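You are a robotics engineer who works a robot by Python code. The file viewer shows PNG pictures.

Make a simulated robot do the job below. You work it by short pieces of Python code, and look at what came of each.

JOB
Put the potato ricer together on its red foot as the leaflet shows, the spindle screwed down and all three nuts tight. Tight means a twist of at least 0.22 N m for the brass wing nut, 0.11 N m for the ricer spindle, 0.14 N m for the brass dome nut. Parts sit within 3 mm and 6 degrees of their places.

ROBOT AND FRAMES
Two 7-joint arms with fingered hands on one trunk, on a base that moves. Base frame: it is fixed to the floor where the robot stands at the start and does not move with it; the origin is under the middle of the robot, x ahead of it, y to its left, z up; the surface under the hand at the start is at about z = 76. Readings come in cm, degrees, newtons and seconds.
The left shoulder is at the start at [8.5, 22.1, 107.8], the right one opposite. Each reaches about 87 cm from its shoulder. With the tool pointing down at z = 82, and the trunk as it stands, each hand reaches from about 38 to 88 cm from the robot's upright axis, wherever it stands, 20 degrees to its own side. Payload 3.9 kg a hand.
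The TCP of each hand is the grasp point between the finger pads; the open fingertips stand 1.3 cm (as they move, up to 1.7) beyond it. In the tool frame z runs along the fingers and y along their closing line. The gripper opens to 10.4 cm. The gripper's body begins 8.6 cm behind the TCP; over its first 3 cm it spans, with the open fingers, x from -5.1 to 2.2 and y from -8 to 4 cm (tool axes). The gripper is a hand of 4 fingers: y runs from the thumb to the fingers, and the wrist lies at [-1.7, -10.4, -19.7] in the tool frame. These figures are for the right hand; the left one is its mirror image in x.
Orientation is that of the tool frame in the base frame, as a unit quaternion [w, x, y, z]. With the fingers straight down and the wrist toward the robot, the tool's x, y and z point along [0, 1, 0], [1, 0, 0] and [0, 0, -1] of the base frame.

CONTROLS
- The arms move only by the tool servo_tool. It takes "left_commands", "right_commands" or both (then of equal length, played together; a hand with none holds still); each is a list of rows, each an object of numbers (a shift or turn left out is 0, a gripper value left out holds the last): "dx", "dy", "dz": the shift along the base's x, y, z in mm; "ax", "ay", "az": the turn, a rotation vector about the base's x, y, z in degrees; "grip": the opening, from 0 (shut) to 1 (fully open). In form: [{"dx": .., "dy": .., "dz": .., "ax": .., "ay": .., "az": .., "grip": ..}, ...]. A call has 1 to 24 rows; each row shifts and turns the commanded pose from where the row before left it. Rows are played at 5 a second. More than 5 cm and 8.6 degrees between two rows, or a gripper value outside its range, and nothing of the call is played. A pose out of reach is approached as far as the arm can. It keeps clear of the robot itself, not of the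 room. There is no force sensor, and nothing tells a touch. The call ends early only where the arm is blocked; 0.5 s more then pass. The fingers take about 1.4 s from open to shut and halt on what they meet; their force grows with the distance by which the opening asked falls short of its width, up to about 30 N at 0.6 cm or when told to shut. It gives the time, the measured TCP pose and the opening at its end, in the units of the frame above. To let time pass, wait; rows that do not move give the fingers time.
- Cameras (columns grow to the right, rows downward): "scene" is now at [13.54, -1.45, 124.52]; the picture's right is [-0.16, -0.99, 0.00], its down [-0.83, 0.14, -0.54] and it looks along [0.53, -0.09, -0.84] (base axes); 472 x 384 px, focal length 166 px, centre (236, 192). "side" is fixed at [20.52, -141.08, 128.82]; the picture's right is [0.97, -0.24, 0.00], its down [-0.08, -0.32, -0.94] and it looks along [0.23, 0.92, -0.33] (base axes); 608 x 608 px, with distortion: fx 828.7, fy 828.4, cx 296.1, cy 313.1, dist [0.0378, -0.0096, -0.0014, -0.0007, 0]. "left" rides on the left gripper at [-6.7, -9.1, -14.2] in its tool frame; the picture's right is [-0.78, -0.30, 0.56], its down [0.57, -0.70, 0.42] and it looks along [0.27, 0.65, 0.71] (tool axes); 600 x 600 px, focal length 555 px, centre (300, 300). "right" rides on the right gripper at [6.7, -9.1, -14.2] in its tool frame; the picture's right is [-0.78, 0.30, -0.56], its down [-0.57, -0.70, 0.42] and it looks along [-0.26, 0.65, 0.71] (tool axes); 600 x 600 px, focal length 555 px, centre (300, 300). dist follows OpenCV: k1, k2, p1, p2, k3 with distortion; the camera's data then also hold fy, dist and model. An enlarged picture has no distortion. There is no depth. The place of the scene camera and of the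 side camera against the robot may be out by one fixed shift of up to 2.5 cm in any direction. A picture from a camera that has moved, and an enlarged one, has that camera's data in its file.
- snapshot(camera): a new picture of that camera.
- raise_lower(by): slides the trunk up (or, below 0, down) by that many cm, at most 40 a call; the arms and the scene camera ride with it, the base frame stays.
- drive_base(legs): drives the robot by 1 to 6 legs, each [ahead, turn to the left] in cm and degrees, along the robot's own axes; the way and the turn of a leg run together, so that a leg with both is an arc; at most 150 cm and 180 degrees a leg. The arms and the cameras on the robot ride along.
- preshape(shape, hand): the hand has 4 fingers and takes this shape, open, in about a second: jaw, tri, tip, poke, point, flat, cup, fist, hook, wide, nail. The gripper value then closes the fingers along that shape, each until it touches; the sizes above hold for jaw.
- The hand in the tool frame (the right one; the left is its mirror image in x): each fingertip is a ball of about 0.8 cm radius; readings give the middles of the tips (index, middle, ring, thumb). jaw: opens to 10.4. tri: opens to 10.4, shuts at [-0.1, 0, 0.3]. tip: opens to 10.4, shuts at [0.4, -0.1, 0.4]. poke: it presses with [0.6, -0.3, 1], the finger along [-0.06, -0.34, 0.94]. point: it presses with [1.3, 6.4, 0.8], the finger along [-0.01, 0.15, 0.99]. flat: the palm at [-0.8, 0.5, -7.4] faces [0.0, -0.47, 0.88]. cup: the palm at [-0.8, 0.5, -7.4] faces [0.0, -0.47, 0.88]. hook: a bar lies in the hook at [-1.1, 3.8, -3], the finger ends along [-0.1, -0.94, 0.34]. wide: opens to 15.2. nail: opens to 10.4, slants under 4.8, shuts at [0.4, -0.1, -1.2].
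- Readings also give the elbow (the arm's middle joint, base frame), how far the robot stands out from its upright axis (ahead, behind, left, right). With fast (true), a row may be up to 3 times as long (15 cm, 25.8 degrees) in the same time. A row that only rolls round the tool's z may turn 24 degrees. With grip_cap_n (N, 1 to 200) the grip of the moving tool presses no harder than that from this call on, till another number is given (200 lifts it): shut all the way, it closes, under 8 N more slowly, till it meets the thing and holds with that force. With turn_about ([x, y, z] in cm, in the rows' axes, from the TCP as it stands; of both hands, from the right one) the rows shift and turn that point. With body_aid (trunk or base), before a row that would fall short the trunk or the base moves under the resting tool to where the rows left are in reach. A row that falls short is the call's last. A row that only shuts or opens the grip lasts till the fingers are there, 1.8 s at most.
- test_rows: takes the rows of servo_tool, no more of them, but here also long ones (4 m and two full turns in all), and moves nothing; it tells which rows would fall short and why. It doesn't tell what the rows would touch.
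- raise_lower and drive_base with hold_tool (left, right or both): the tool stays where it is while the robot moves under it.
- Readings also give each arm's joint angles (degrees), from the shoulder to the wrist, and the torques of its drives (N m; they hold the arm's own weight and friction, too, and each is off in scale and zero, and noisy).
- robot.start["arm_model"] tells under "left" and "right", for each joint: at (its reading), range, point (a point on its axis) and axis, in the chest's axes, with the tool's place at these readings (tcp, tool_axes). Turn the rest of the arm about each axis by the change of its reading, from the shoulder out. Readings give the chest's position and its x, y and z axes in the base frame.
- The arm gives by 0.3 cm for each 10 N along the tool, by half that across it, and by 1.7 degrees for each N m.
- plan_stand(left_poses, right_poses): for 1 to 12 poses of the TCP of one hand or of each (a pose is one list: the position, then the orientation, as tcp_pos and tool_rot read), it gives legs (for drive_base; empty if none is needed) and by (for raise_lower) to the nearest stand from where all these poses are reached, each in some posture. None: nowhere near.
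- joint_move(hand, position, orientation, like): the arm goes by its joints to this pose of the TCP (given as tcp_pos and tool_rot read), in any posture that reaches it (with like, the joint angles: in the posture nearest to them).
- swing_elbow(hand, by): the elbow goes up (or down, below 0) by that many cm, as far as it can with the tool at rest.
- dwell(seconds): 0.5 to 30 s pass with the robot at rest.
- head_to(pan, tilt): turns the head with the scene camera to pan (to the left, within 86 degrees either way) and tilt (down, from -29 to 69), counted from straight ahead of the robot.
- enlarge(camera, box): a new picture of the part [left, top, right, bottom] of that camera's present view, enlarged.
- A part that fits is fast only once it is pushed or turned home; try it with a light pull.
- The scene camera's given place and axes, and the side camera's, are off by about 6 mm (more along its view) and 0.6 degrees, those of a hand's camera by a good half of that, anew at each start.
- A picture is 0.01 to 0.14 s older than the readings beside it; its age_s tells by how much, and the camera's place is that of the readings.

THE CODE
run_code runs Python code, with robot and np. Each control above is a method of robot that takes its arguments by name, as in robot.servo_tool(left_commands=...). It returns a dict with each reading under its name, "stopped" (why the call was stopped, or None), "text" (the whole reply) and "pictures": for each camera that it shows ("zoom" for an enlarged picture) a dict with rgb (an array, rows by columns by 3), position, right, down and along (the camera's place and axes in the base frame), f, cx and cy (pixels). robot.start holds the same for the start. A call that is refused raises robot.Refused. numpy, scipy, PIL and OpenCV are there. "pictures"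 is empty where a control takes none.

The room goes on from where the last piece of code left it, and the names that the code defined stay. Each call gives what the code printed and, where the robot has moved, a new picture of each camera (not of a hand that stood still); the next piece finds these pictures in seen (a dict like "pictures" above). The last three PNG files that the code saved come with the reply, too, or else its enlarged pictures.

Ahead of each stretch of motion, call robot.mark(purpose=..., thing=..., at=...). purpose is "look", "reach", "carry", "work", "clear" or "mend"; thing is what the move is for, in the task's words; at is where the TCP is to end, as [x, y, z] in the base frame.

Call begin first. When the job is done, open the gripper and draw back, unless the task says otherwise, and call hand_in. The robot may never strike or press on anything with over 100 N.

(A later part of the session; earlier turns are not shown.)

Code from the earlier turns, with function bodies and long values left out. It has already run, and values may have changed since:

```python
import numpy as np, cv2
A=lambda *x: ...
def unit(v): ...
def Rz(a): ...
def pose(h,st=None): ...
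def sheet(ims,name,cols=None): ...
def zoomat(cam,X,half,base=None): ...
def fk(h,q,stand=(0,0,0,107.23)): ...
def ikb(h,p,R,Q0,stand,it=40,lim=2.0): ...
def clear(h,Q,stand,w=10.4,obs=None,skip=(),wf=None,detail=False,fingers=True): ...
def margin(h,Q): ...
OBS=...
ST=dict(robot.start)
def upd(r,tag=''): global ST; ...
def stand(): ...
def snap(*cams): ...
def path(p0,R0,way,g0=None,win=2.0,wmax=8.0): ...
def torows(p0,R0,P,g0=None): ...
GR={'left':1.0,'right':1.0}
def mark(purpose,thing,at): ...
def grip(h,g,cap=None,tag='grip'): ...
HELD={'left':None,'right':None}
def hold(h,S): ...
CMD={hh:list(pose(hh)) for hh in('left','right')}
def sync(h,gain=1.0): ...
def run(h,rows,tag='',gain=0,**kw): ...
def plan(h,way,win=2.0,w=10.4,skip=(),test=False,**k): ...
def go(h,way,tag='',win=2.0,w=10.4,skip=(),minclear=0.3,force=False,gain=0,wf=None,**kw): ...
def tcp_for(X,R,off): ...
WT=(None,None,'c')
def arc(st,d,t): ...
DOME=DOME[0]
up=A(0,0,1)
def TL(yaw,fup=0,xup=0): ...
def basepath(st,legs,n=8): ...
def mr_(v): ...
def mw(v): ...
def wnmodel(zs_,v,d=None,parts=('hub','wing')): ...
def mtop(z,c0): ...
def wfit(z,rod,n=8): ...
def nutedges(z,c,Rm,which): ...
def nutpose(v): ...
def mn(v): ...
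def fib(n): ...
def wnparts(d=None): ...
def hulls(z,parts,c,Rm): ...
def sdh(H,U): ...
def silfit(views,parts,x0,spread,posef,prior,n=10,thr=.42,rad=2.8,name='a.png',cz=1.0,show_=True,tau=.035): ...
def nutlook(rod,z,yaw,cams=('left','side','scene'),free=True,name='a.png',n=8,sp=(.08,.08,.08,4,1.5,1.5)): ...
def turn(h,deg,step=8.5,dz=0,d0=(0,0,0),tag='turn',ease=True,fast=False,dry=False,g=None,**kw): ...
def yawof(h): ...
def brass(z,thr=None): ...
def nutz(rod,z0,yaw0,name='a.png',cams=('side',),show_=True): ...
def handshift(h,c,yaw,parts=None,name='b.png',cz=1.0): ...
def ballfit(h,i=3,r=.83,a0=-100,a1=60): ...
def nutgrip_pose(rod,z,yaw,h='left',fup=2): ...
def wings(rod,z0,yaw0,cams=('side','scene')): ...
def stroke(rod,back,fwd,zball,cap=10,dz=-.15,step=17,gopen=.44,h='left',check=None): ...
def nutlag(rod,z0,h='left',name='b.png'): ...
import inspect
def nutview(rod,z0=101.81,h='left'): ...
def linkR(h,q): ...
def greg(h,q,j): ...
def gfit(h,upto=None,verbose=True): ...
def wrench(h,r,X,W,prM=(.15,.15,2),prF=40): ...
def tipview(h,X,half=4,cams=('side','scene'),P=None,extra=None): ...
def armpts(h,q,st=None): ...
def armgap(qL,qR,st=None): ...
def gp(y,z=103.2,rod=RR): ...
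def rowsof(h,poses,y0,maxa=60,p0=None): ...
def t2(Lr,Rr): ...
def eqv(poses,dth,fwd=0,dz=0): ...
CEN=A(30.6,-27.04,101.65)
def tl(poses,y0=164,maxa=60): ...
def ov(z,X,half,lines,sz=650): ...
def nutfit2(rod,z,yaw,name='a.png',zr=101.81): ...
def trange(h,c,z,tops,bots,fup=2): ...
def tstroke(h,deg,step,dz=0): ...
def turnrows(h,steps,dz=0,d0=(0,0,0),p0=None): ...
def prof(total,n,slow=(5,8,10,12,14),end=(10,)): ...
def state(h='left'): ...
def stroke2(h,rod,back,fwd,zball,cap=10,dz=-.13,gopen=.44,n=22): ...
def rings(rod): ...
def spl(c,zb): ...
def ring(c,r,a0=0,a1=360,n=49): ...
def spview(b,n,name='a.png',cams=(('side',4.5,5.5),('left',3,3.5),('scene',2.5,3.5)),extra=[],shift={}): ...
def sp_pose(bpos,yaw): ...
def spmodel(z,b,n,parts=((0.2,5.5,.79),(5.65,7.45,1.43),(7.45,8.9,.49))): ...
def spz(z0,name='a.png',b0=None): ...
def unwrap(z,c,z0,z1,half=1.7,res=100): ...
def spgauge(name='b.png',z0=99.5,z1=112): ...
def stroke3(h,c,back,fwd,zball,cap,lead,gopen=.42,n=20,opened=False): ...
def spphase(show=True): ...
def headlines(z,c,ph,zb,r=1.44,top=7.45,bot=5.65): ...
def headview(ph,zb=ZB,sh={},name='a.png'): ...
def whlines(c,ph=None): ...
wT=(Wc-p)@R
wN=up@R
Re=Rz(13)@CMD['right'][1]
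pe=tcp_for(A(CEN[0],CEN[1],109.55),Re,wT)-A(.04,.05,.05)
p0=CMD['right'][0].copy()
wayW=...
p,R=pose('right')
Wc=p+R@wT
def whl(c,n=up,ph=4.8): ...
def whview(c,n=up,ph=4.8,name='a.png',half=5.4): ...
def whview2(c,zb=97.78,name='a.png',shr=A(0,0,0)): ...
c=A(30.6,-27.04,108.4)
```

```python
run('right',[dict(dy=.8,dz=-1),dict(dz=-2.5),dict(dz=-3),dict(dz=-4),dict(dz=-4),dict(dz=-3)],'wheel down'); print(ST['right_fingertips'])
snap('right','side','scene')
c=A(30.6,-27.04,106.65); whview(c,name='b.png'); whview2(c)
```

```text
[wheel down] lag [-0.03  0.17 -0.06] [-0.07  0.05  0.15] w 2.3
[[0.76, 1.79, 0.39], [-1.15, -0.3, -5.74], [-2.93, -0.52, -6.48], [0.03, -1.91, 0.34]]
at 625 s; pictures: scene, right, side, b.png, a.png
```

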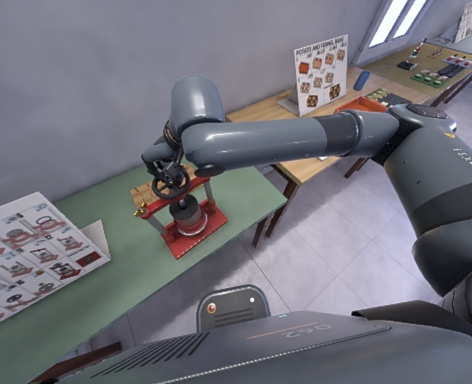

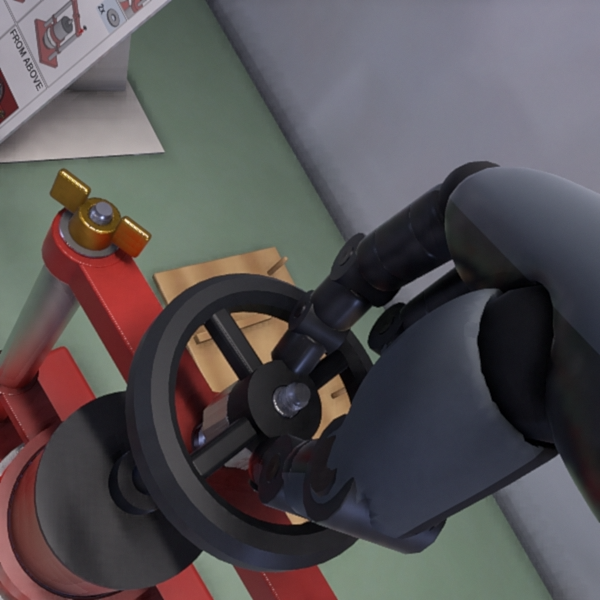

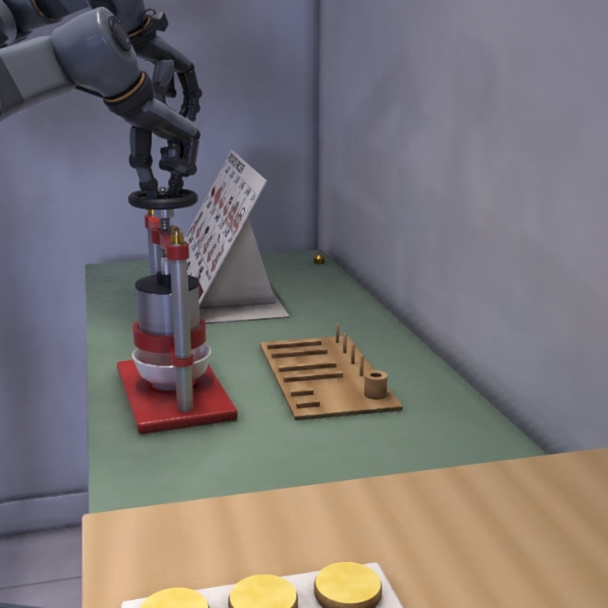

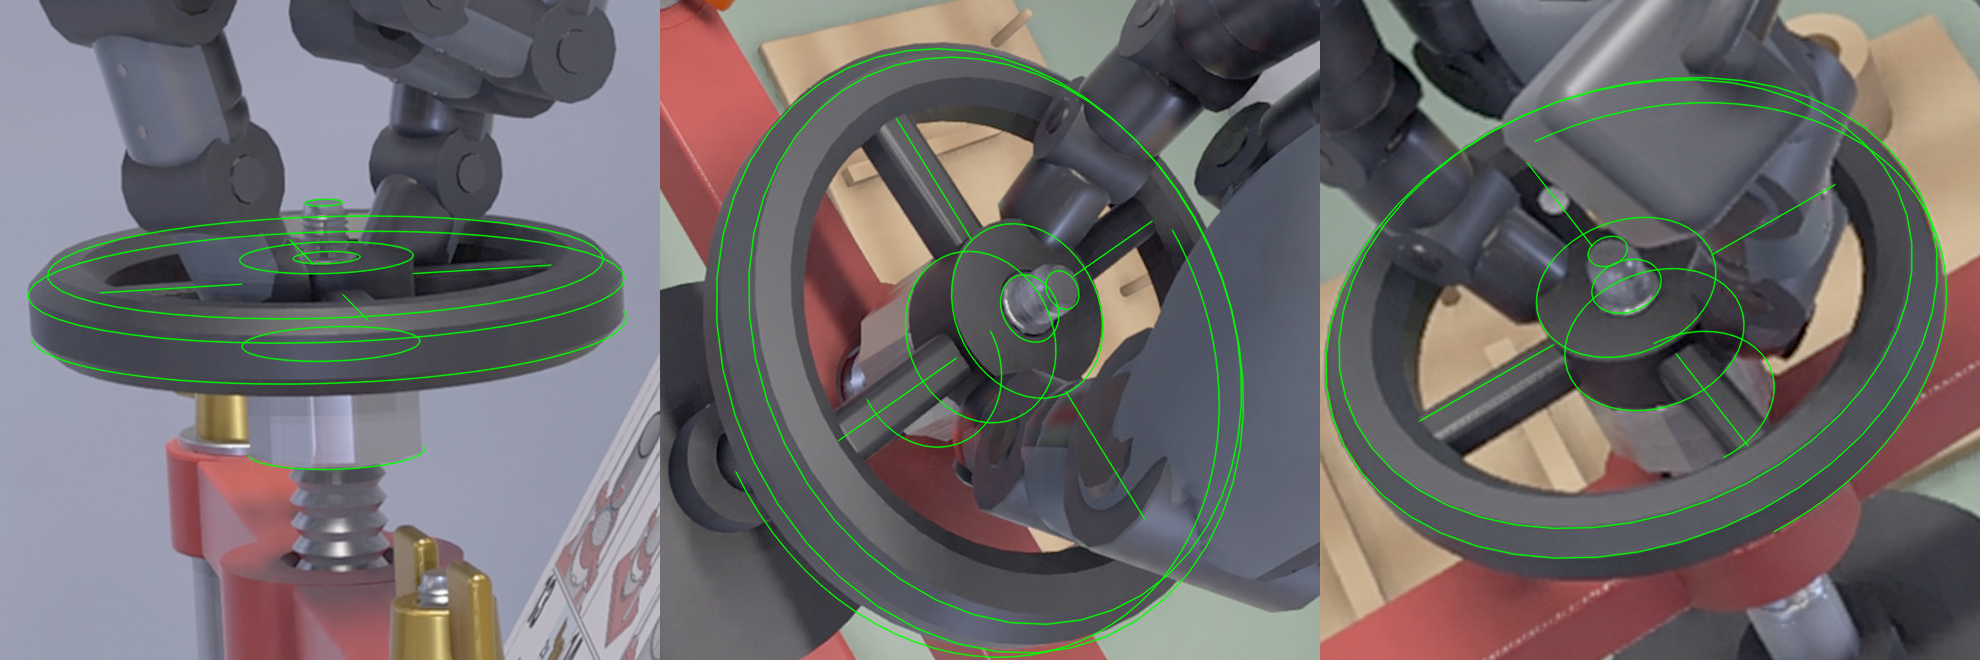

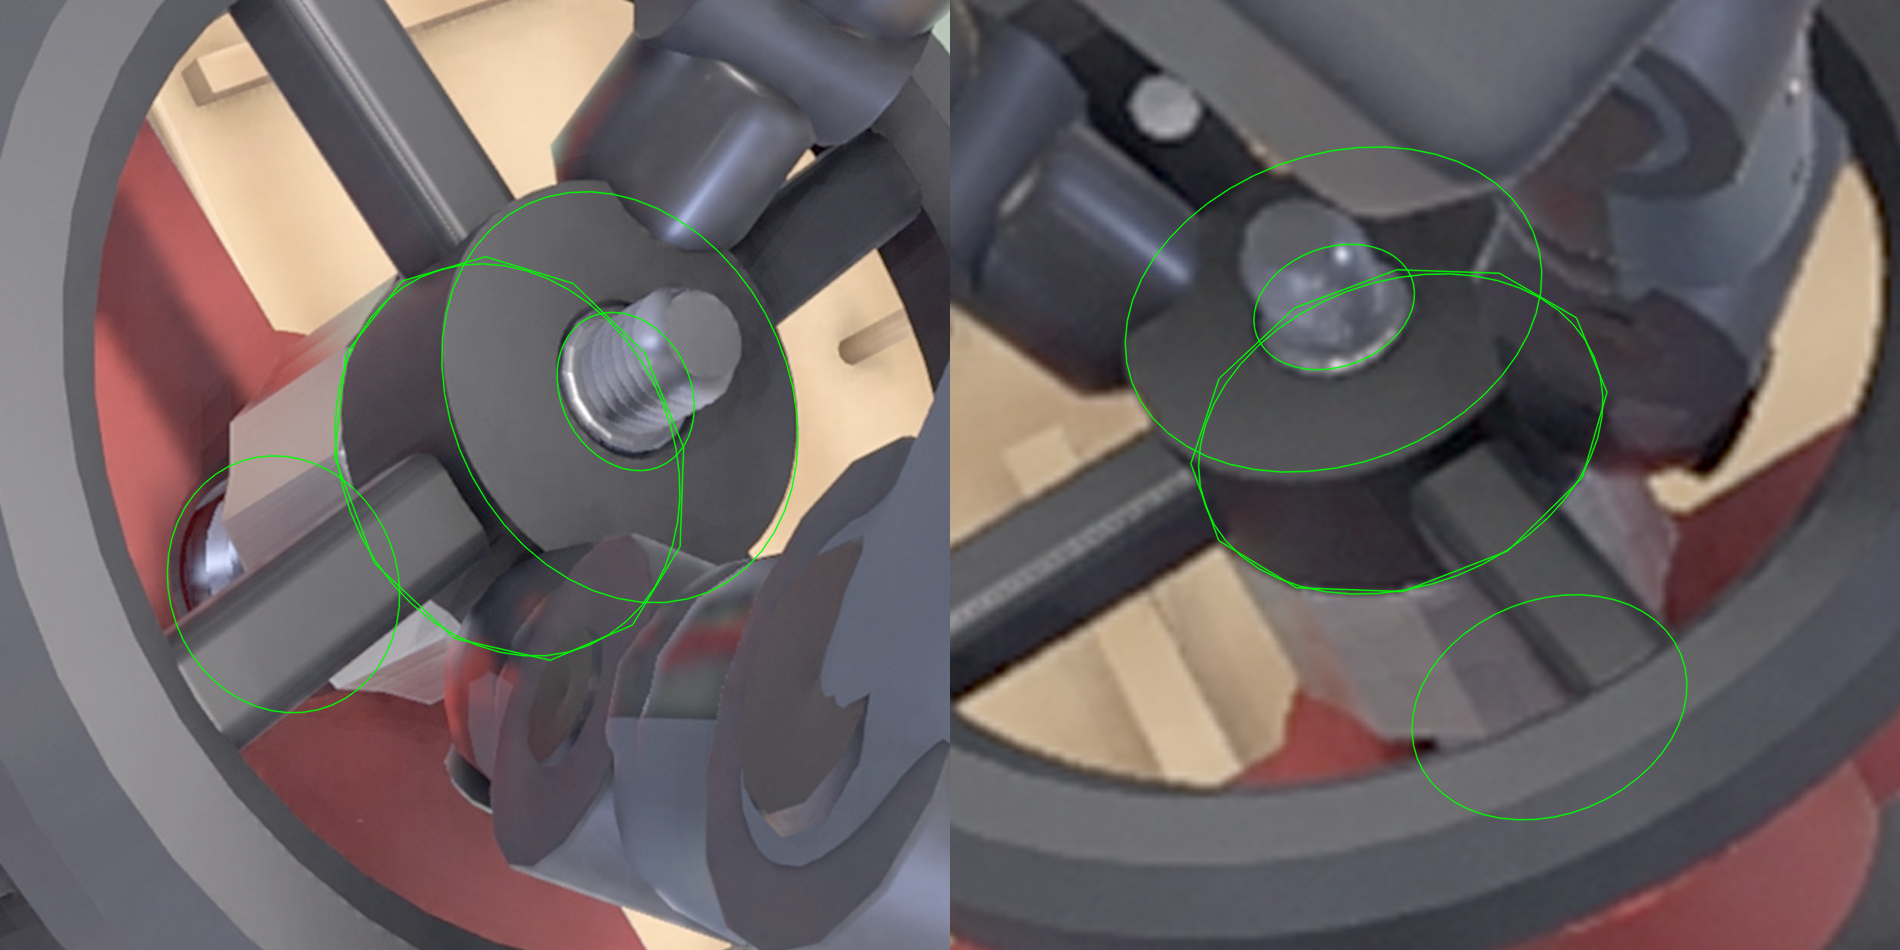

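```python
OBS['wheel']=('c',CEN[0],CEN[1],105.2,106.65,4.85); HELD['right']=None
print(DOME, OBS['wall'])
snap('side','left')
DP=None
zs=zoomat('side',A(DOME[0],DOME[1],77),2.5); zl=zoomat('left',A(DOME[0],DOME[1],77),3.5)
def dml(c): return [ring(c,1.3),ring(c+A(0,0,1.17),1.3),ring(c+A(0,0,1.77),.6)]
D0=A(DOME[0],DOME[1],76.03)
sheet([ov(z,D0+A(0,0,.9),2.5,dml(D0),700) for z in(zs,zl)],'a.png')
import itertools,time
rs=np.random.RandomState(0); qL=A(*ST['left_joint angles'])
seeds=np.array([[85,50,-110,50,-80,70,-50],[100,60,-130,50,-60,70,-60],[80,40,-90,50,-100,70,-40],[100,70,-100,70,-90,90,-40],[70,50,-70,50,-110,60,-30],[110,50,-140,40,-50,80,-70.]])
def reachD(st,yaw,fup=2,xup=0):
    R=TL(yaw,fup,xup); p=tcp_for(D0+A(0,0,1.05),R,(.1,-.1,.35)); Q,e=ikb('left',p,R,seeds.copy(),st,it=60); ok=e<.05
    if not ok.any(): return None
    Q=Q[ok]; c,k=clear('left',Q,st,3.6,None,('dome','table'),WT); m=margin('left',Q); i=(np.minimum(c,3)+np.minimum(m,15)/30).argmax(); return c[i],k[i],m[i],Q[i]
t0=time.time()
for st in [(2.5,-5.35,-35.6,124.2),(2.5,-5.35,-35.6,134),(4,-8,-30,124.2),(4,-8,-30,134),(3,0,-25,124.2),(3,0,-25,134)]:
    for yaw in(30,45,60):
        r=reachD(st,yaw); print(st,yaw,None if r is None else (round(r[0],1),r[1],round(r[2]),r[3].round().tolist()))
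print(time.time()-t0)
```

```text
[71.896 40.844 77.788] ('b', (87, 0, 100), (10, 200, 100))
(2.5, -5.35, -35.6, 124.2) 30 (np.float64(0.4), 'wall', 37, [19.0, 93.0, -90.0, 56.0, -71.0, 3.0, -135.0])
(2.5, -5.35, -35.6, 124.2) 45 (np.float64(0.7), 'wall', 27, [46.0, 90.0, -120.0, 56.0, -95.0, 14.0, -91.0])
(2.5, -5.35, -35.6, 124.2) 60 (np.float64(1.3), 'wall', 33, [45.0, 88.0, -114.0, 54.0, -93.0, 27.0, -83.0])
(2.5, -5.35, -35.6, 134) 30 (np.float64(0.4), 'wall', 9, [38.0, 62.0, -138.0, 29.0, -130.0, -5.0, -40.0])
(2.5, -5.35, -35.6, 134) 45 (np.float64(0.7), 'wall', 28, [26.0, 70.0, -110.0, 30.0, -63.0, 8.0, -117.0])
(2.5, -5.35, -35.6, 134) 60 (np.float64(1.3), 'wall', 24, [32.0, 65.0, -122.0, 26.0, -60.0, 19.0, -100.0])
(4, -8, -30, 124.2) 30 (np.float64(0.4), 'wall', 31, [23.0, 91.0, -89.0, 55.0, -70.0, 5.0, -141.0])
(4, -8, -30, 124.2) 45 (np.float64(0.7), 'wall', 18, [55.0, 86.0, -129.0, 54.0, -91.0, 12.0, -95.0])
(4, -8, -30, 124.2) 60 (np.float64(1.3), 'wall', 35, [47.0, 86.0, -112.0, 53.0, -97.0, 28.0, -85.0])
(4, -8, -30, 134) 30 (np.float64(0.4), 'wall', 2, [41.0, 58.0, -145.0, 26.0, -129.0, -6.0, -38.0])
(4, -8, -30, 134) 45 (np.float64(0.7), 'wall', 26, [29.0, 67.0, -109.0, 28.0, -63.0, 9.0, -123.0])
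(4, -8, -30, 134) 60 (np.float64(1.3), 'wall', 21, [35.0, 62.0, -123.0, 23.0, -60.0, 20.0, -103.0])
(3, 0, -25, 124.2) 30 (np.float64(0.4), 'wall', 34, [57.0, 84.0, -113.0, 65.0, -120.0, 19.0, -88.0])
(3, 0, -25, 124.2) 45 (np.float64(0.7), 'wall', 37, [57.0, 82.0, -110.0, 64.0, -117.0, 31.0, -80.0])
(3, 0, -25, 124.2) 60 (np.float64(1.3), 'wall', 39, [57.0, 79.0, -108.0, 60.0, -112.0, 42.0, -74.0])
(3, 0, -25, 134) 30 (np.float64(0.4), 'wall', 18, [51.0, 62.0, -129.0, 39.0, -106.0, 7.0, -82.0])
(3, 0, -25, 134) 45 (np.float64(0.7), 'wall', 30, [48.0, 62.0, -117.0, 38.0, -104.0, 20.0, -82.0])
(3, 0, -25, 134) 60 (np.float64(1.3), 'wall', 31, [47.0, 58.0, -113.0, 33.0, -97.0, 32.0, -79.0])
0.26680517196655273
at 625 s; pictures: a.png
```

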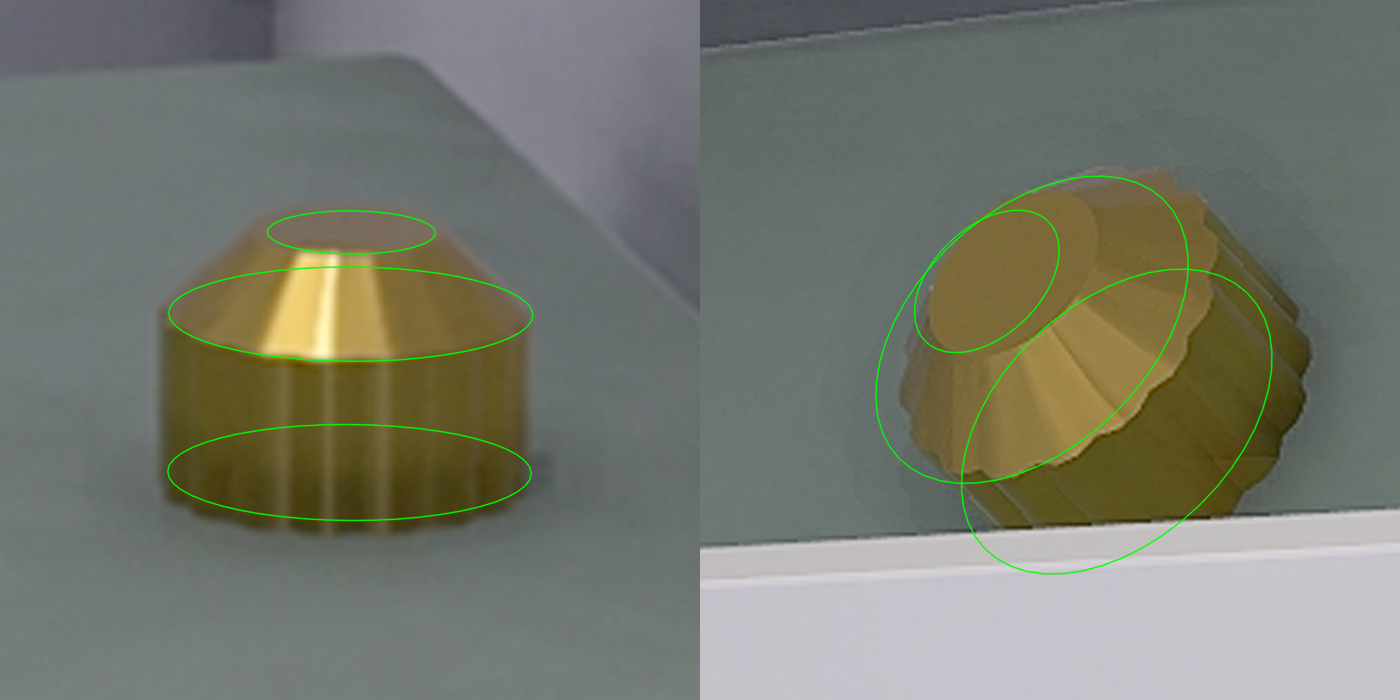

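```python
D0=A(71.82,40.6,76.03)
def reachD2(st,yaw,fup=2,xup=0,n=24):
    R=TL(yaw,fup,xup); p=tcp_for(D0+A(0,0,1.05),R,(.1,-.1,.35)); S=np.r_[seeds,seeds[rs.randint(0,6,n)]+rs.randn(n,7)*12]; Q,e=ikb('left',p,R,S,st,it=60); ok=(e<.05)&(Q[:,5]>0)
    if not ok.any(): return None
    Q=Q[ok]; c,k=clear('left',Q,st,3.6,None,('dome','table','wall'),WT); m=margin('left',Q); cw=clear('left',Q[:1],st,3.6,{'wall':OBS['wall']},(),WT)[0][0]
    E=np.array([fk('left',q,st)[2][3] for q in Q]); o=np.argsort(E[:,2])
    return 'wall %.1f'%cw,' '.join('z%.0f:%.1f/%.0f'%(E[i,2],c[i],m[i]) for i in o[np.linspace(0,len(o)-1,5).astype(int)]),Q[c.argmax()].round().tolist()
for st in [(0,-8,-30,124.2),(2,-8,-30,124.2),(4,-8,-30,124.2),(3,-3,-28,124.2),(3,-3,-28,130),(3,2,-22,124.2),(3,2,-22,130)]:
    for yaw,fup,xup in((60,2,0),(68,2,0)):
        print(st,yaw,fup,xup,reachD2(st,yaw,fup,xup))
print([ (y,reachD2((3,-3,-28,124.2),y,f,x)[0]) for y,f,x in((64,2,0),(72,2,0),(76,2,0),(64,6,0),(64,6,-5),(64,6,5),(72,4,-5),(72,4,5))])
```

```text
(0, -8, -30, 124.2) 60 2 0 ('wall 1.4', 'z118:2.0/37 z120:2.0/37 z120:2.0/30 z121:2.0/14 z121:2.0/8', [55.0, 75.0, -134.0, 40.0, -64.0, 23.0, -102.0])
(0, -8, -30, 124.2) 68 2 0 ('wall 0.4', 'z118:0.4/34 z119:0.4/33 z120:0.4/30 z120:0.4/15 z120:0.4/11', [41.0, 76.0, -98.0, 35.0, -90.0, 38.0, -94.0])
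(2, -8, -30, 124.2) 60 2 0 ('wall 1.4', 'z119:2.0/46 z122:2.0/43 z122:2.0/25 z123:2.0/11 z123:2.0/8', [58.0, 78.0, -137.0, 47.0, -74.0, 22.0, -93.0])
(2, -8, -30, 124.2) 68 2 0 ('wall 0.4', 'z119:0.4/42 z121:0.4/36 z122:0.4/24 z122:0.4/12 z122:0.4/6', [47.0, 80.0, -110.0, 44.0, -89.0, 35.0, -87.0])
(4, -8, -30, 124.2) 60 2 0 ('wall 1.4', 'z122:2.0/52 z123:2.0/47 z124:2.0/23 z124:2.0/16 z124:2.0/6', [62.0, 81.0, -140.0, 53.0, -82.0, 21.0, -84.0])
(4, -8, -30, 124.2) 68 2 0 ('wall 0.4', 'z120:0.4/50 z123:0.4/26 z123:0.4/17 z124:0.4/8 z124:0.4/3', [61.0, 79.0, -138.0, 50.0, -79.0, 27.0, -81.0])
(3, -3, -28, 124.2) 60 2 0 ('wall 1.4', 'z120:2.0/40 z124:2.0/34 z124:2.0/21 z125:2.0/7 z125:2.0/2', [50.0, 83.0, -105.0, 58.0, -109.0, 37.0, -77.0])
(3, -3, -28, 124.2) 68 2 0 ('wall 0.4', 'z119:0.4/40 z122:0.4/41 z123:0.4/24 z124:0.4/11 z124:0.4/3', [69.0, 74.0, -142.0, 54.0, -84.0, 32.0, -73.0])
(3, -3, -28, 130) 60 2 0 ('wall 1.4', 'z122:2.0/43 z123:2.0/43 z124:2.0/30 z124:2.0/20 z125:2.0/3', [36.0, 73.0, -86.0, 45.0, -114.0, 37.0, -81.0])
(3, -3, -28, 130) 68 2 0 ('wall 0.4', 'z121:0.4/40 z123:0.4/39 z123:0.4/31 z124:0.4/23 z124:0.4/7', [43.0, 70.0, -102.0, 41.0, -102.0, 39.0, -77.0])
(3, 2, -22, 124.2) 60 2 0 ('wall 1.4', 'z119:2.0/37 z122:2.0/40 z123:2.0/31 z125:2.0/12 z125:2.0/2', [42.0, 76.0, -76.0, 62.0, -127.0, 53.0, -78.0])
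(3, 2, -22, 124.2) 68 2 0 ('wall 0.4', 'z118:0.4/37 z121:0.4/45 z123:0.4/26 z124:0.4/4 z125:0.4/2', [76.0, 63.0, -143.0, 55.0, -87.0, 39.0, -67.0])
(3, 2, -22, 130) 60 2 0 ('wall 1.4', 'z121:2.0/38 z124:2.0/34 z124:2.0/25 z125:2.0/7 z125:2.0/2', [65.0, 58.0, -136.0, 46.0, -91.0, 32.0, -70.0])
(3, 2, -22, 130) 68 2 0 ('wall 0.4', 'z120:0.4/35 z122:0.4/41 z123:0.4/34 z124:0.4/8 z124:0.4/3', [53.0, 61.0, -106.0, 43.0, -107.0, 46.0, -71.0])
[(64, 'wall 1.2'), (72, 'wall -0.5'), (76, 'wall -1.3'), (64, 'wall 1.6'), (64, 'wall 2.1'), (64, 'wall 0.4'), (72, 'wall 1.0'), (72, 'wall -1.6')]
at 625 s; pictures: none, as the robot has not moved
```

```python
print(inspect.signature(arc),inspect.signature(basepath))
LEAF={k:OBS[k] for k in('leaflet','support')}; WALL={k:OBS[k] for k in('wall','wallL')}
st0=stand(); print(st0,CMD['left'][0],yawof('left'))
def endstand(legs,st=None):
    x,y,th=(st or st0)[:3]
    for d,a in legs:
        if abs(a)<1e-6: x+=d*np.cos(np.radians(th)); y+=d*np.sin(np.radians(th))
        else:
            r=d/np.radians(a); x+=r*(np.sin(np.radians(th+a))-np.sin(np.radians(th))); y-=r*(np.cos(np.radians(th+a))-np.cos(np.radians(th))); th+=a
    return (x,y,th,st0[3])
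def ride(p,R,sa,sb):
    dR=Rz(sb[2]-sa[2]); return A(sb[0],sb[1],0)+dR@(p-A(sa[0],sa[1],0)),dR@R
YD,FD,XD=62,3,-2
Rd=TL(YD,FD,XD); pd=tcp_for(D0+A(0,0,1.08),Rd,(.1,-.1,.35)); print(pd)
def trip(legs,verbose=True):
    s1=endstand(legs); p,R=ride(*CMD['left'],st0,s1)
    way=[dict(p=A(60,30,113),R=TL(55,2,0),v=4.2),dict(p=pd+A(-1.5,-1,28),R=Rd,v=4),dict(p=pd+A(-.5,0,12),R=Rd,v=3.5),dict(p=pd,R=Rd,v=2)]
    P=path(p,R,way,None,2.0); q=qL.copy(); Q=[];E=[]
    for pp,RR_,g in P:
        qq,e=ikb('left',pp,RR_,q,s1,lim=.5); q=qq[0]; Q.append(q); E.append(e[0])
    Q=np.array(Q); cl=clear('left',Q,s1,3.6,LEAF,(),WT)[0]; cw=clear('left',Q,s1,3.6,WALL,(),WT)[0]; cr=clear('left',Q,s1,3.6,{k:OBS[k] for k in('wheel','nutL','bar')},(),WT)[0]
    print(legs,np.round(s1,1),'start',p.round(),'rows',len(P),'err %.2f leaflet %.1f (end %.1f) wall %.1f ricer %.1f margin %.0f'%(max(E),cl.min(),cl[-1],cw.min(),cr.min(),margin('left',Q).min()),Q[-1].round())
    return s1
for legs in ([[0,60],[16,0],[0,-62]],[[0,62],[19,0],[0,-62]],[[0,70],[21,0],[0,-68]],[[0,75],[24,0],[0,-70]],[[4,70],[14,0],[4,-70]],[[5,80],[15,0],[5,-76]]): trip(legs)
```

```text
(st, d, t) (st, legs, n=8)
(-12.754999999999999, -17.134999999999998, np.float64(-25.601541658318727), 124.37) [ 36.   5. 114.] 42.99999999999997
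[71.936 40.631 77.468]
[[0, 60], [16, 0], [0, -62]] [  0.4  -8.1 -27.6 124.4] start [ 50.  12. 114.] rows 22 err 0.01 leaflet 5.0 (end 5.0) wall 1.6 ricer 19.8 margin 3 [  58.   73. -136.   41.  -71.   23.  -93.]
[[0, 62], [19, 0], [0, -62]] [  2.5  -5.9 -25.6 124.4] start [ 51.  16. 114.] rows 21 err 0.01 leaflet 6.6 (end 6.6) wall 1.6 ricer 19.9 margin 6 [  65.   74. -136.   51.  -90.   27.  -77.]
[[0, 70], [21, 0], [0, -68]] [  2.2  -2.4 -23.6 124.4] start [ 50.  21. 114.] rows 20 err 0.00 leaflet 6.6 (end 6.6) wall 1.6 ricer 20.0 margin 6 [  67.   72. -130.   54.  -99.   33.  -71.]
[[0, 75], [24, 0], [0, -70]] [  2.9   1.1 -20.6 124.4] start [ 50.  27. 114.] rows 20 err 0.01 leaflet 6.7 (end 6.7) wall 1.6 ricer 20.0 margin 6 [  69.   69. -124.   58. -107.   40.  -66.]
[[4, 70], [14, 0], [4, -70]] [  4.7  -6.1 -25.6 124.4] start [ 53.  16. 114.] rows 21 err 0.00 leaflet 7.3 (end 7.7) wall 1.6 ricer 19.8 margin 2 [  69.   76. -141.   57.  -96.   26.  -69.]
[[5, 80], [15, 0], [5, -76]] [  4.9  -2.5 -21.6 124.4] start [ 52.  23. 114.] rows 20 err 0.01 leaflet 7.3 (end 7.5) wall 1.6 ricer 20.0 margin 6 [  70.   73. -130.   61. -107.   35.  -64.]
at 625 s; pictures: none, as the robot has not moved
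```

```python
LEGS=[[0,58],[17.5,0],[0,-68]]; s1=trip(LEGS)
def eqs(poses,s):
    dth=st0[2]-s[2]; return [(A(st0[0],st0[1],0)+Rz(dth)@(A(*p)-A(s[0],s[1],0)),y+dth,*r) for p,y,*r in poses]
AXD=A(.08,-.15,.35)
def gpd(y,z=107.8): return (tcp_for(A(CEN[0],CEN[1],z),TL(y,2,0),AXD),y,2)
# right hand parked in the same test
pk=A(st0[0],st0[1],0)+Rz(st0[2])@A(40,-36,113); print(pk)
Rr=rowsof('right',[(CMD['right'][0]+A(0,0,5),34,1),(pk,5,1)],34)
for back in(8,11,14):
    s2=endstand([[-back,0]],s1)
    for top,bot in((262,-80),(275,-86)):
        ps=eqs([gpd(y,113) for y in(60,120)]+[gpd(y) for y in list(np.linspace(120,top,5)[1:])+list(np.linspace(top,bot,15)[1:])],s2)
        Lr=[dict(dx=0)]*2+rowsof('left',ps,43,90)
        print(back,np.round(s2,1),top,bot,len(Lr),t2(Lr,Rr)[:200])
ps=eqs([(A(60,30,113),55,2),(pd+A(-1.5,-1,28),YD,FD),(pd+A(0,0,14),YD,FD),(pd,YD,FD)],s1); print(t2([dict(dx=0)]*2+rowsof('left',ps,43,90),Rr))
```

```text
[[0, 58], [17.5, 0], [0, -68]] [  2.   -7.8 -35.6 124.4] start [ 54.   6. 114.] rows 23 err 2.04 leaflet 6.3 (end 6.3) wall 1.6 ricer 19.5 margin 0 [  46.   86. -122.   49.  -85.   22.  -84.]
[  7.762 -66.885 113.   ]
8 [ -4.5  -3.1 -35.6 124.4] 262 -80 22 right hand would fall short: row 2, 3 (row 2: joint 4, 6 at its end (1 is at the shoulder); short by 27.3 cm and 17.0 degrees; another posture of the arm reaches the last pose; with body_aid the robot
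8 [ -4.5  -3.1 -35.6 124.4] 275 -86 22 right hand would fall short: row 2, 3 (row 2: joint 4, 6 at its end (1 is at the shoulder); short by 27.3 cm and 17.0 degrees; another posture of the arm reaches the last pose; with body_aid the robot
11 [ -6.9  -1.4 -35.6 124.4] 262 -80 22 right hand would fall short: row 2, 3 (row 2: joint 4, 6 at its end (1 is at the shoulder); short by 27.3 cm and 17.0 degrees; another posture of the arm reaches the last pose; with body_aid the robot
11 [ -6.9  -1.4 -35.6 124.4] 275 -86 22 right hand would fall short: row 2, 3 (row 2: joint 4, 6 at its end (1 is at the shoulder); short by 27.3 cm and 17.0 degrees; another posture of the arm reaches the last pose; with body_aid the robot
14 [ -9.4   0.4 -35.6 124.4] 262 -80 22 right hand would fall short: row 2, 3 (row 2: joint 4, 6 at its end (1 is at the shoulder); short by 27.3 cm and 17.0 degrees; another posture of the arm reaches the last pose; with body_aid the robot
14 [ -9.4   0.4 -35.6 124.4] 275 -86 22 right hand would fall short: row 2, 3 (row 2: joint 4, 6 at its end (1 is at the shoulder); short by 27.3 cm and 17.0 degrees; another posture of the arm reaches the last pose; with body_aid the robot
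left hand would fall short: row 3, 4 (row 3: joint 2 at its end (1 is at the shoulder); short by 15.8 cm and 14.0 degrees; another posture of the arm reaches the last pose; with body_aid the robot looks for a place from which the  | right hand would fall short: row 2, 3, 4 (row 2: joint 4, 6 at its end (1 is at the shoulder); short by 27.3 cm and 17.0 degrees; another posture of the arm reaches the last pose; with body_aid the robot looks for a place from whi
at 625 s; pictures: scene, side
```

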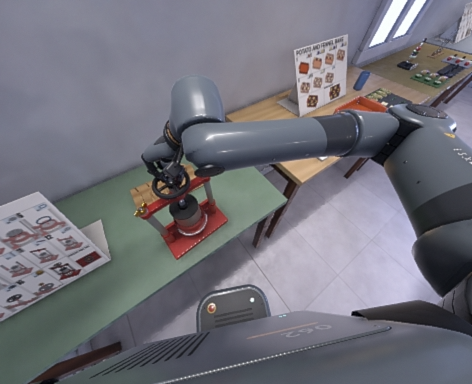

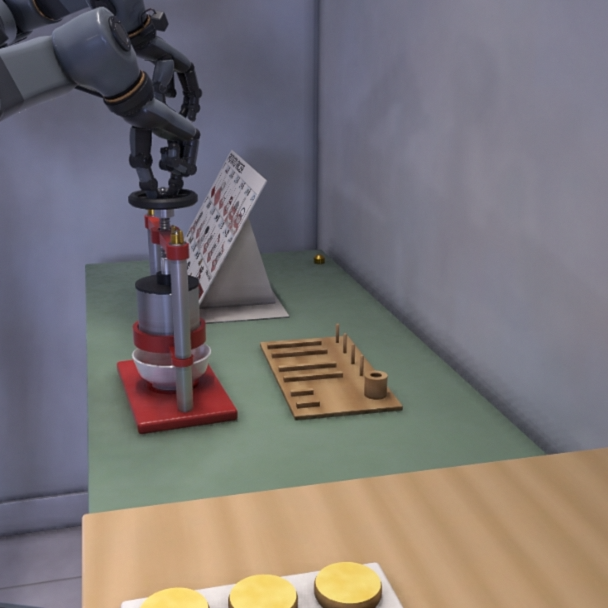

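```python
for pr_,yr in(((46,-36,112),25),((48,-32,112),35),((44,-42,112),15)):
    pk=A(st0[0],st0[1],0)+Rz(st0[2])@A(*pr_)
    wR=[dict(p=CMD['right'][0]+A(0,0,4),R=CMD['right'][1],v=1.8),dict(p=A(31,-42,112),R=TL(28,1,0),v=3.5),dict(p=pk,R=TL(yr+st0[2],1,0),v=4)]
    print(pk.round(1),end=' '); plan('right',wR,w=3.3,test=True,wf=WT,skip=('wheel','stud','spindle'))
def trip(legs,ways):
    s1=endstand(legs); p,R=ride(*CMD['left'],st0,s1)
    for way in ways:
        P=path(p,R,way,None,2.0); q=qL.copy(); Q=[];E=[]
        for pp,RR_,g in P:
            qq,e=ikb('left',pp,RR_,q,s1,lim=.5); q=qq[0]; Q.append(q); E.append(e[0])
        Q=np.array(Q); cl=clear('left',Q,s1,3.6,LEAF,(),WT)[0]; cw=clear('left',Q,s1,3.6,WALL,(),WT)[0]
        dth=st0[2]-s1[2]; PP=[(A(st0[0],st0[1],0)+Rz(dth)@(pp-A(s1[0],s1[1],0)),Rz(dth)@RR_,None) for pp,RR_,g in P]
        rows=torows(*CMD['left'],PP,GR['left']); t=robot.test_rows(left_commands=rows[:24])['text'].split('\n')[0][:140]
        print(legs,np.round(s1,1),'start',p.round(),'rows',len(P),'err %.2f leaflet %.1f (end %.1f) wall %.1f margin %.0f'%(max(E),cl.min(),cl[-1],cw.min(),margin('left',Q).min()),Q[-1].round(),t)
    return s1
wayD=[dict(p=A(65,21,108),R=TL(52,2,0),v=4.2),dict(p=pd+A(-1.5,-4,19),R=Rd,v=4),dict(p=pd+A(-.4,0,9),R=Rd,v=3.5),dict(p=pd,R=Rd,v=2)]
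for fin in(-58,-62,-66): trip([[0,58],[17.5,0],[0,fin]],[wayD])
```

```text
[ 13.2 -69.5 112. ] sim: rows 17 min clear 4.1 boss at row 0.5 end clear 24.7 head min margin 5 max err 0.01 q end [ 49. 130. -50. 134. 120. -36.  -5.] 
test: every row is in reach
[ 16.7 -66.7 112. ] sim: rows 16 min clear 4.1 boss at row 0.5 end clear 25.9 torso min margin 8 max err 0.01 q end [ 47. 121. -44. 131. 120. -40.  -9.] 
test: every row is in reach
[  8.8 -74.  112. ] sim: rows 19 min clear 4.1 boss at row 0.5 end clear 23.6 head min margin 3 max err 0.01 q end [ 51. 137. -58. 133. 122. -33.  -5.] 
test: every row is in reach
[[0, 58], [17.5, 0], [0, -58]] [  2.   -7.8 -25.6 124.4] start [ 51.  14. 114.] rows 19 err 0.00 leaflet 5.7 (end 5.7) wall 1.6 margin 6 [  60.   75. -131.   46.  -86.   26.  -84.] every row is in reach
[[0, 58], [17.5, 0], [0, -62]] [  2.   -7.8 -29.6 124.4] start [ 52.  11. 114.] rows 19 err 0.01 leaflet 6.3 (end 6.3) wall 1.6 margin 3 [  60.   77. -139.   48.  -79.   22.  -84.] every row is in reach
[[0, 58], [17.5, 0], [0, -66]] [  2.   -7.8 -33.6 124.4] start [ 53.   7. 114.] rows 20 err 0.01 leaflet 6.6 (end 6.6) wall 1.6 margin 1 [  57.   81. -141.   49.  -74.   19.  -85.] every row is in reach
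at 625 s; pictures: scene, side
```

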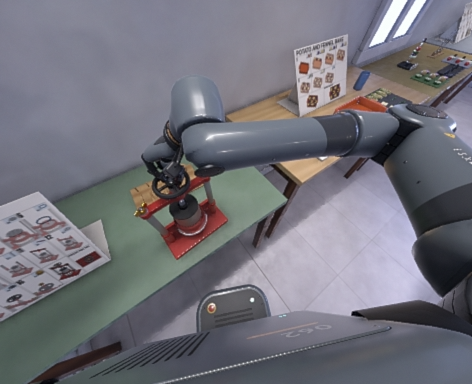

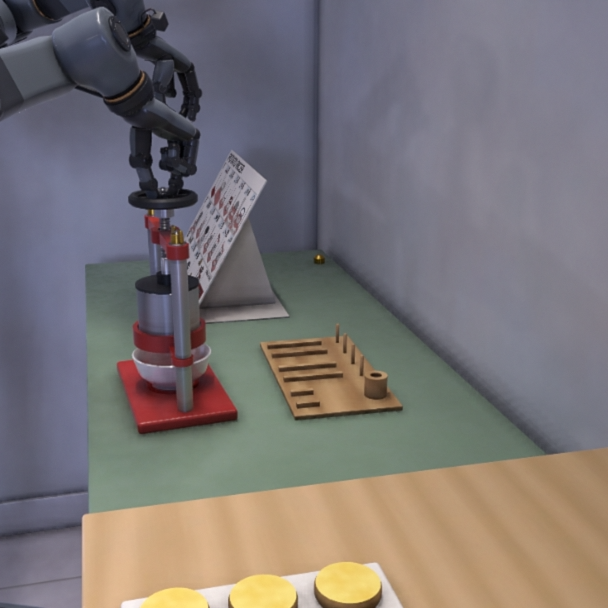

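```python
LEGS=[[0,58],[17.5,0],[0,-62]]; s1=endstand(LEGS)
pk=A(st0[0],st0[1],0)+Rz(st0[2])@A(48,-33,112); Rk=TL(33+st0[2],1,0)
Rr=rowsof('right',[(A(31,-42,112),28,1),(pk,33+st0[2],1)],34)
for leg in([-11,0],[-11,-6],[-11,-12]):
    s2=endstand([leg],s1)
    for top,bot in((268,-76),(278,-84)):
        top+=leg[1]; bot+=leg[1]
        ps=eqs([gpd(y,113) for y in(60,120)]+[gpd(y) for y in list(np.linspace(120,top,5)[1:])+list(np.linspace(top,bot,15)[1:])],s2)
        Lr=[dict(dx=0)]*2+rowsof('left',ps,43,90)
        print(leg,np.round(s2,1),top,bot,len(Lr),t2(Lr,Rr)[:200])
```

```text
[-11, 0] [ -7.5  -2.3 -29.6 124.4] 268 -76 22 every row is in reach
[-11, 0] [ -7.5  -2.3 -29.6 124.4] 278 -84 22 every row is in reach
[-11, -6] [ -7.2  -1.8 -35.6 124.4] 262 -82 22 every row is in reach
[-11, -6] [ -7.2  -1.8 -35.6 124.4] 272 -90 22 every row is in reach
[-11, -12] [ -6.9  -1.4 -41.6 124.4] 256 -88 22 every row is in reach
[-11, -12] [ -6.9  -1.4 -41.6 124.4] 266 -96 22 every row is in reach
at 625 s; pictures: scene, side
```

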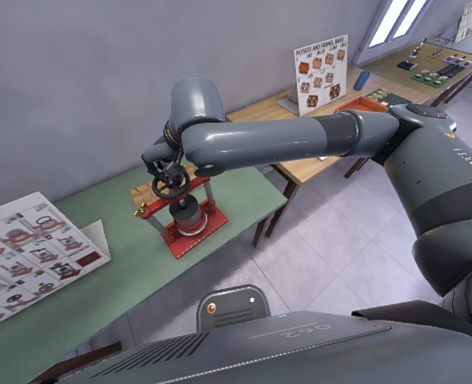

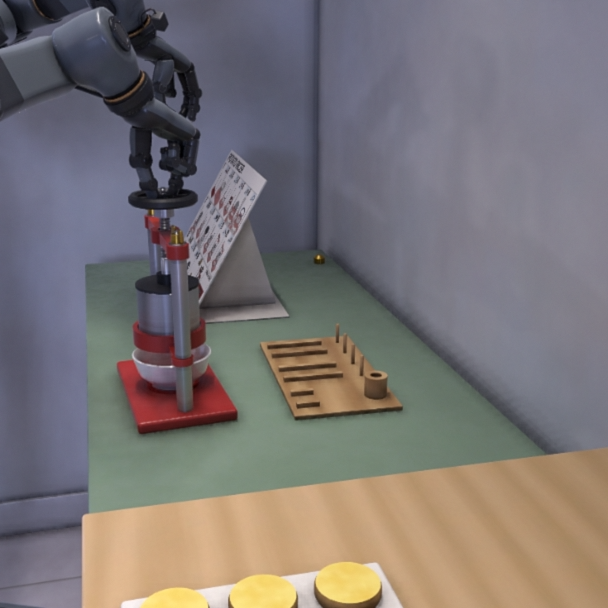

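```python
mark('clear','handwheel',pk)
grip('right',.30)
wR=[dict(p=CMD['right'][0]+A(0,0,3.5),R=CMD['right'][1],v=1.3),dict(p=A(31,-42,112),R=TL(28,1,0),v=3.5),dict(p=pk,R=Rk,v=4)]
go('right',wR,'park',w=3.3,wf=WT,skip=('wheel','stud','spindle'))
snap('side','scene')
c=A(30.6,-27.04,106.65); X=c-A(0,0,1.2)
sheet([ov(zoomat(k,X,5.7),X,5.4,whl(c)+[ring(A(CEN[0],CEN[1],107.55),.3)],900) for k in('side','scene')],'a.png'); print(ST['stands out'])
```

```text
[grip] lag [-0.02  0.2  -0.08] [-0.07  0.05  0.15] w 3.19
sim: rows 17 min clear 4.0 boss at row 0.5 end clear 25.8 table2 min margin 8 max err 0.01 q end [ 47. 122. -45. 131. 120. -40.  -8.] 
  [park] lag [-0.01 -0.03  0.14] [ 0.19 -0.21 -0.02] w 3.18
[53.3, 23.5, 55.9, 55.6]
at 630 s; pictures: scene, right, side, a.png
```

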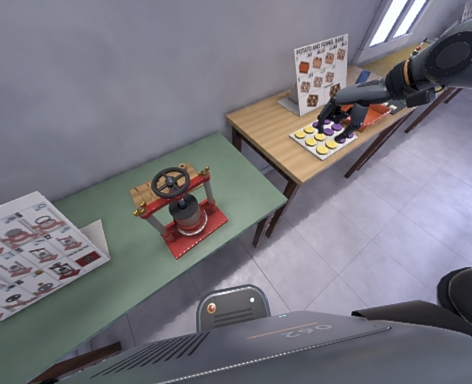

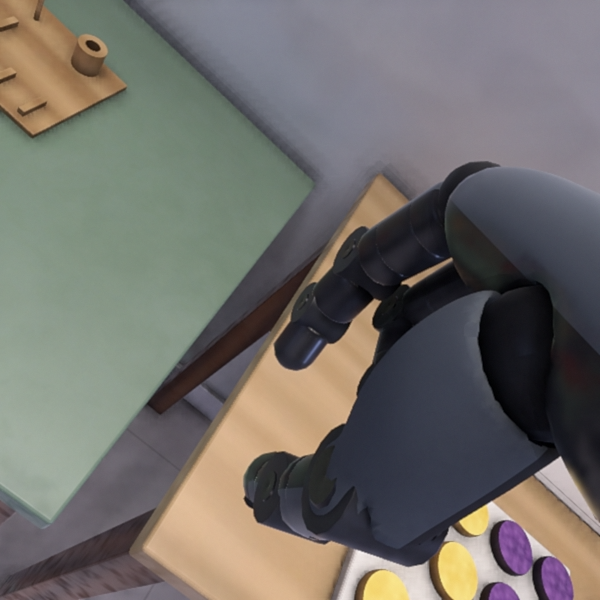

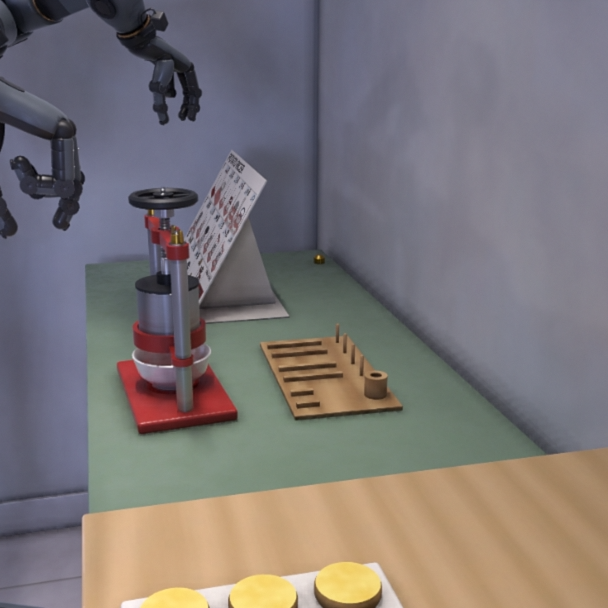

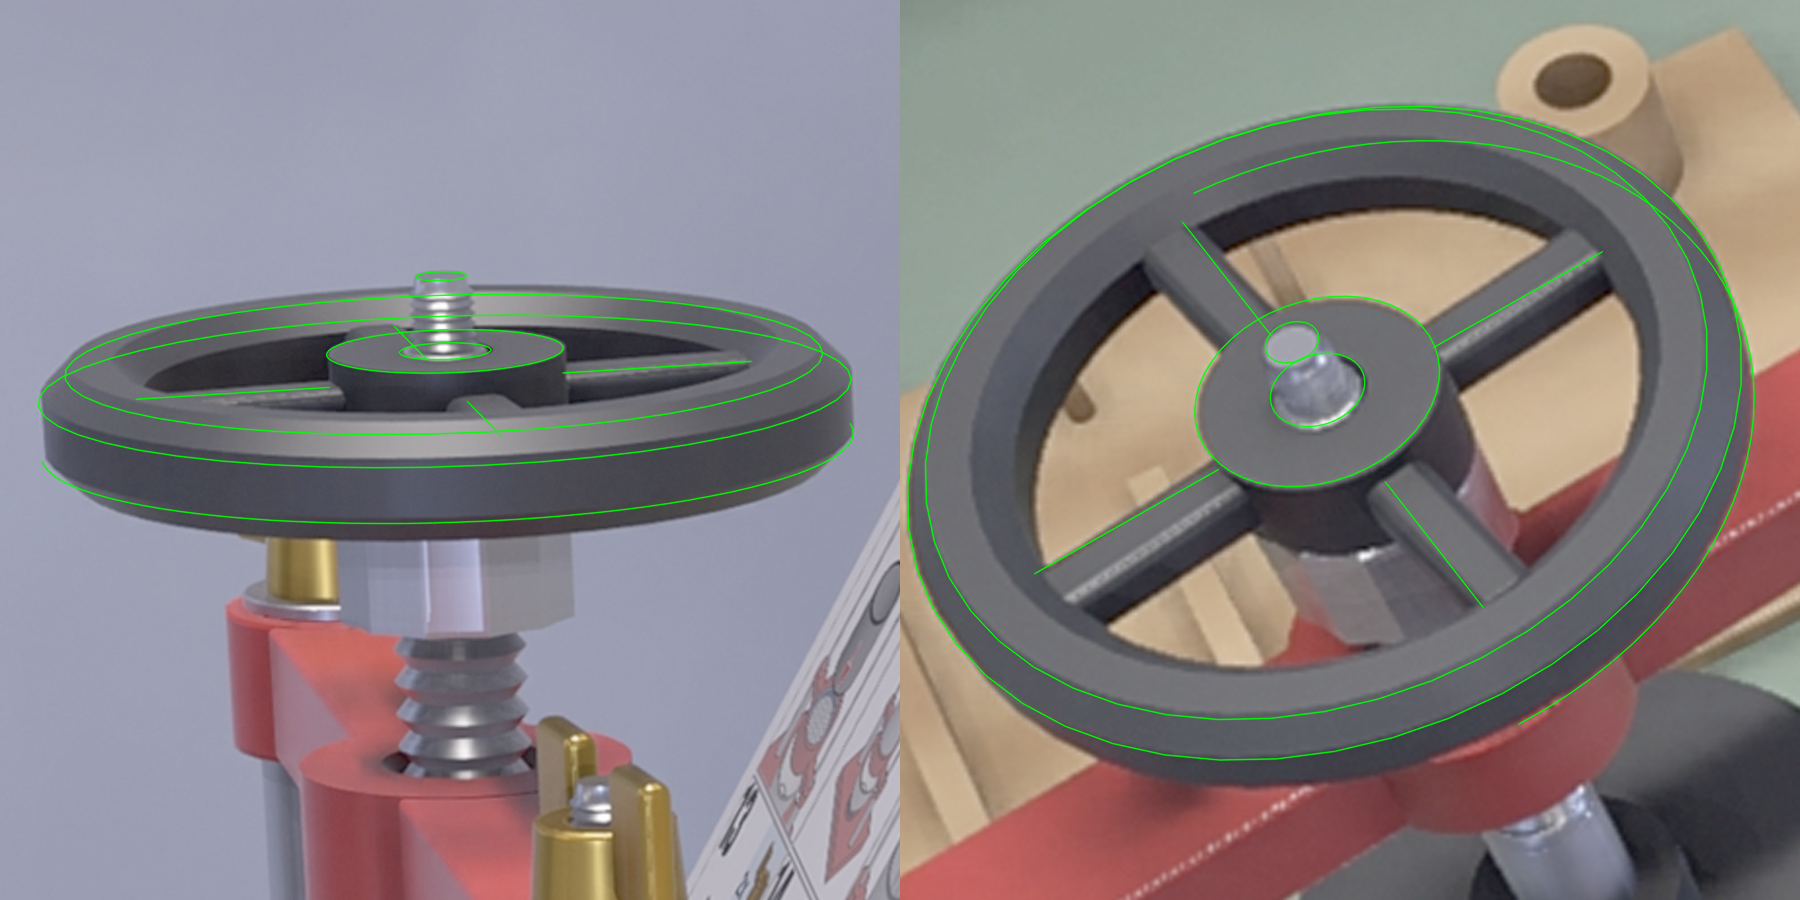

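```python
mark('reach','brass dome nut',pd)
r=upd(robot.drive_base(legs=LEGS),'drive'); print(r['stopped'],ST['robot x, y, heading'],ST['time']); sync('left'); sync('right')
print(pose('left')[0],yawof('left'),stand())
wayD=[dict(p=A(65,21,108),R=TL(52,2,0),v=4.2),dict(p=pd+A(-1.7,-4,19),R=Rd,v=4,g=.36),dict(p=pd+A(-1.0,0,9),R=Rd,v=3.5),dict(p=pd+A(-.7,0,4),R=Rd,v=2.2)]
rows,o=plan('left',wayD,w=3.8,test=True,wf=WT); Q=o[0]
print(clear('left',Q,stand(),3.8,LEAF,(),WT)[0].round(1),clear('left',Q,stand(),3.8,WALL,(),WT)[0].round(1))
```

```text
None [2.06, -7.58, -29.0] 637.0
[ 51.94  11.7  114.04] 38.919448341328234 (1.895, -7.675, np.float64(-29.138640742747377), 124.09)
sim: rows 17 min clear 2.3 wall at row 17.0 end clear 2.3 wall min margin 6 max err 0.01 q end [  70.   85. -140.   57.  -89.   26.  -81.] 
test: every row is in reach
[ 9.9  8.9  8.5  9.2 10.6 11.5 12.1 12.4 12.  11.3 10.5  9.   7.6  6.9  6.7  6.9  7. ] [19.7 17.6 14.6 11.6  9.   7.3  6.4  5.5  4.6  3.8  3.2  3.   2.8  2.6  2.4  2.3  2.3]
at 637 s; pictures: scene, right, left, side
```

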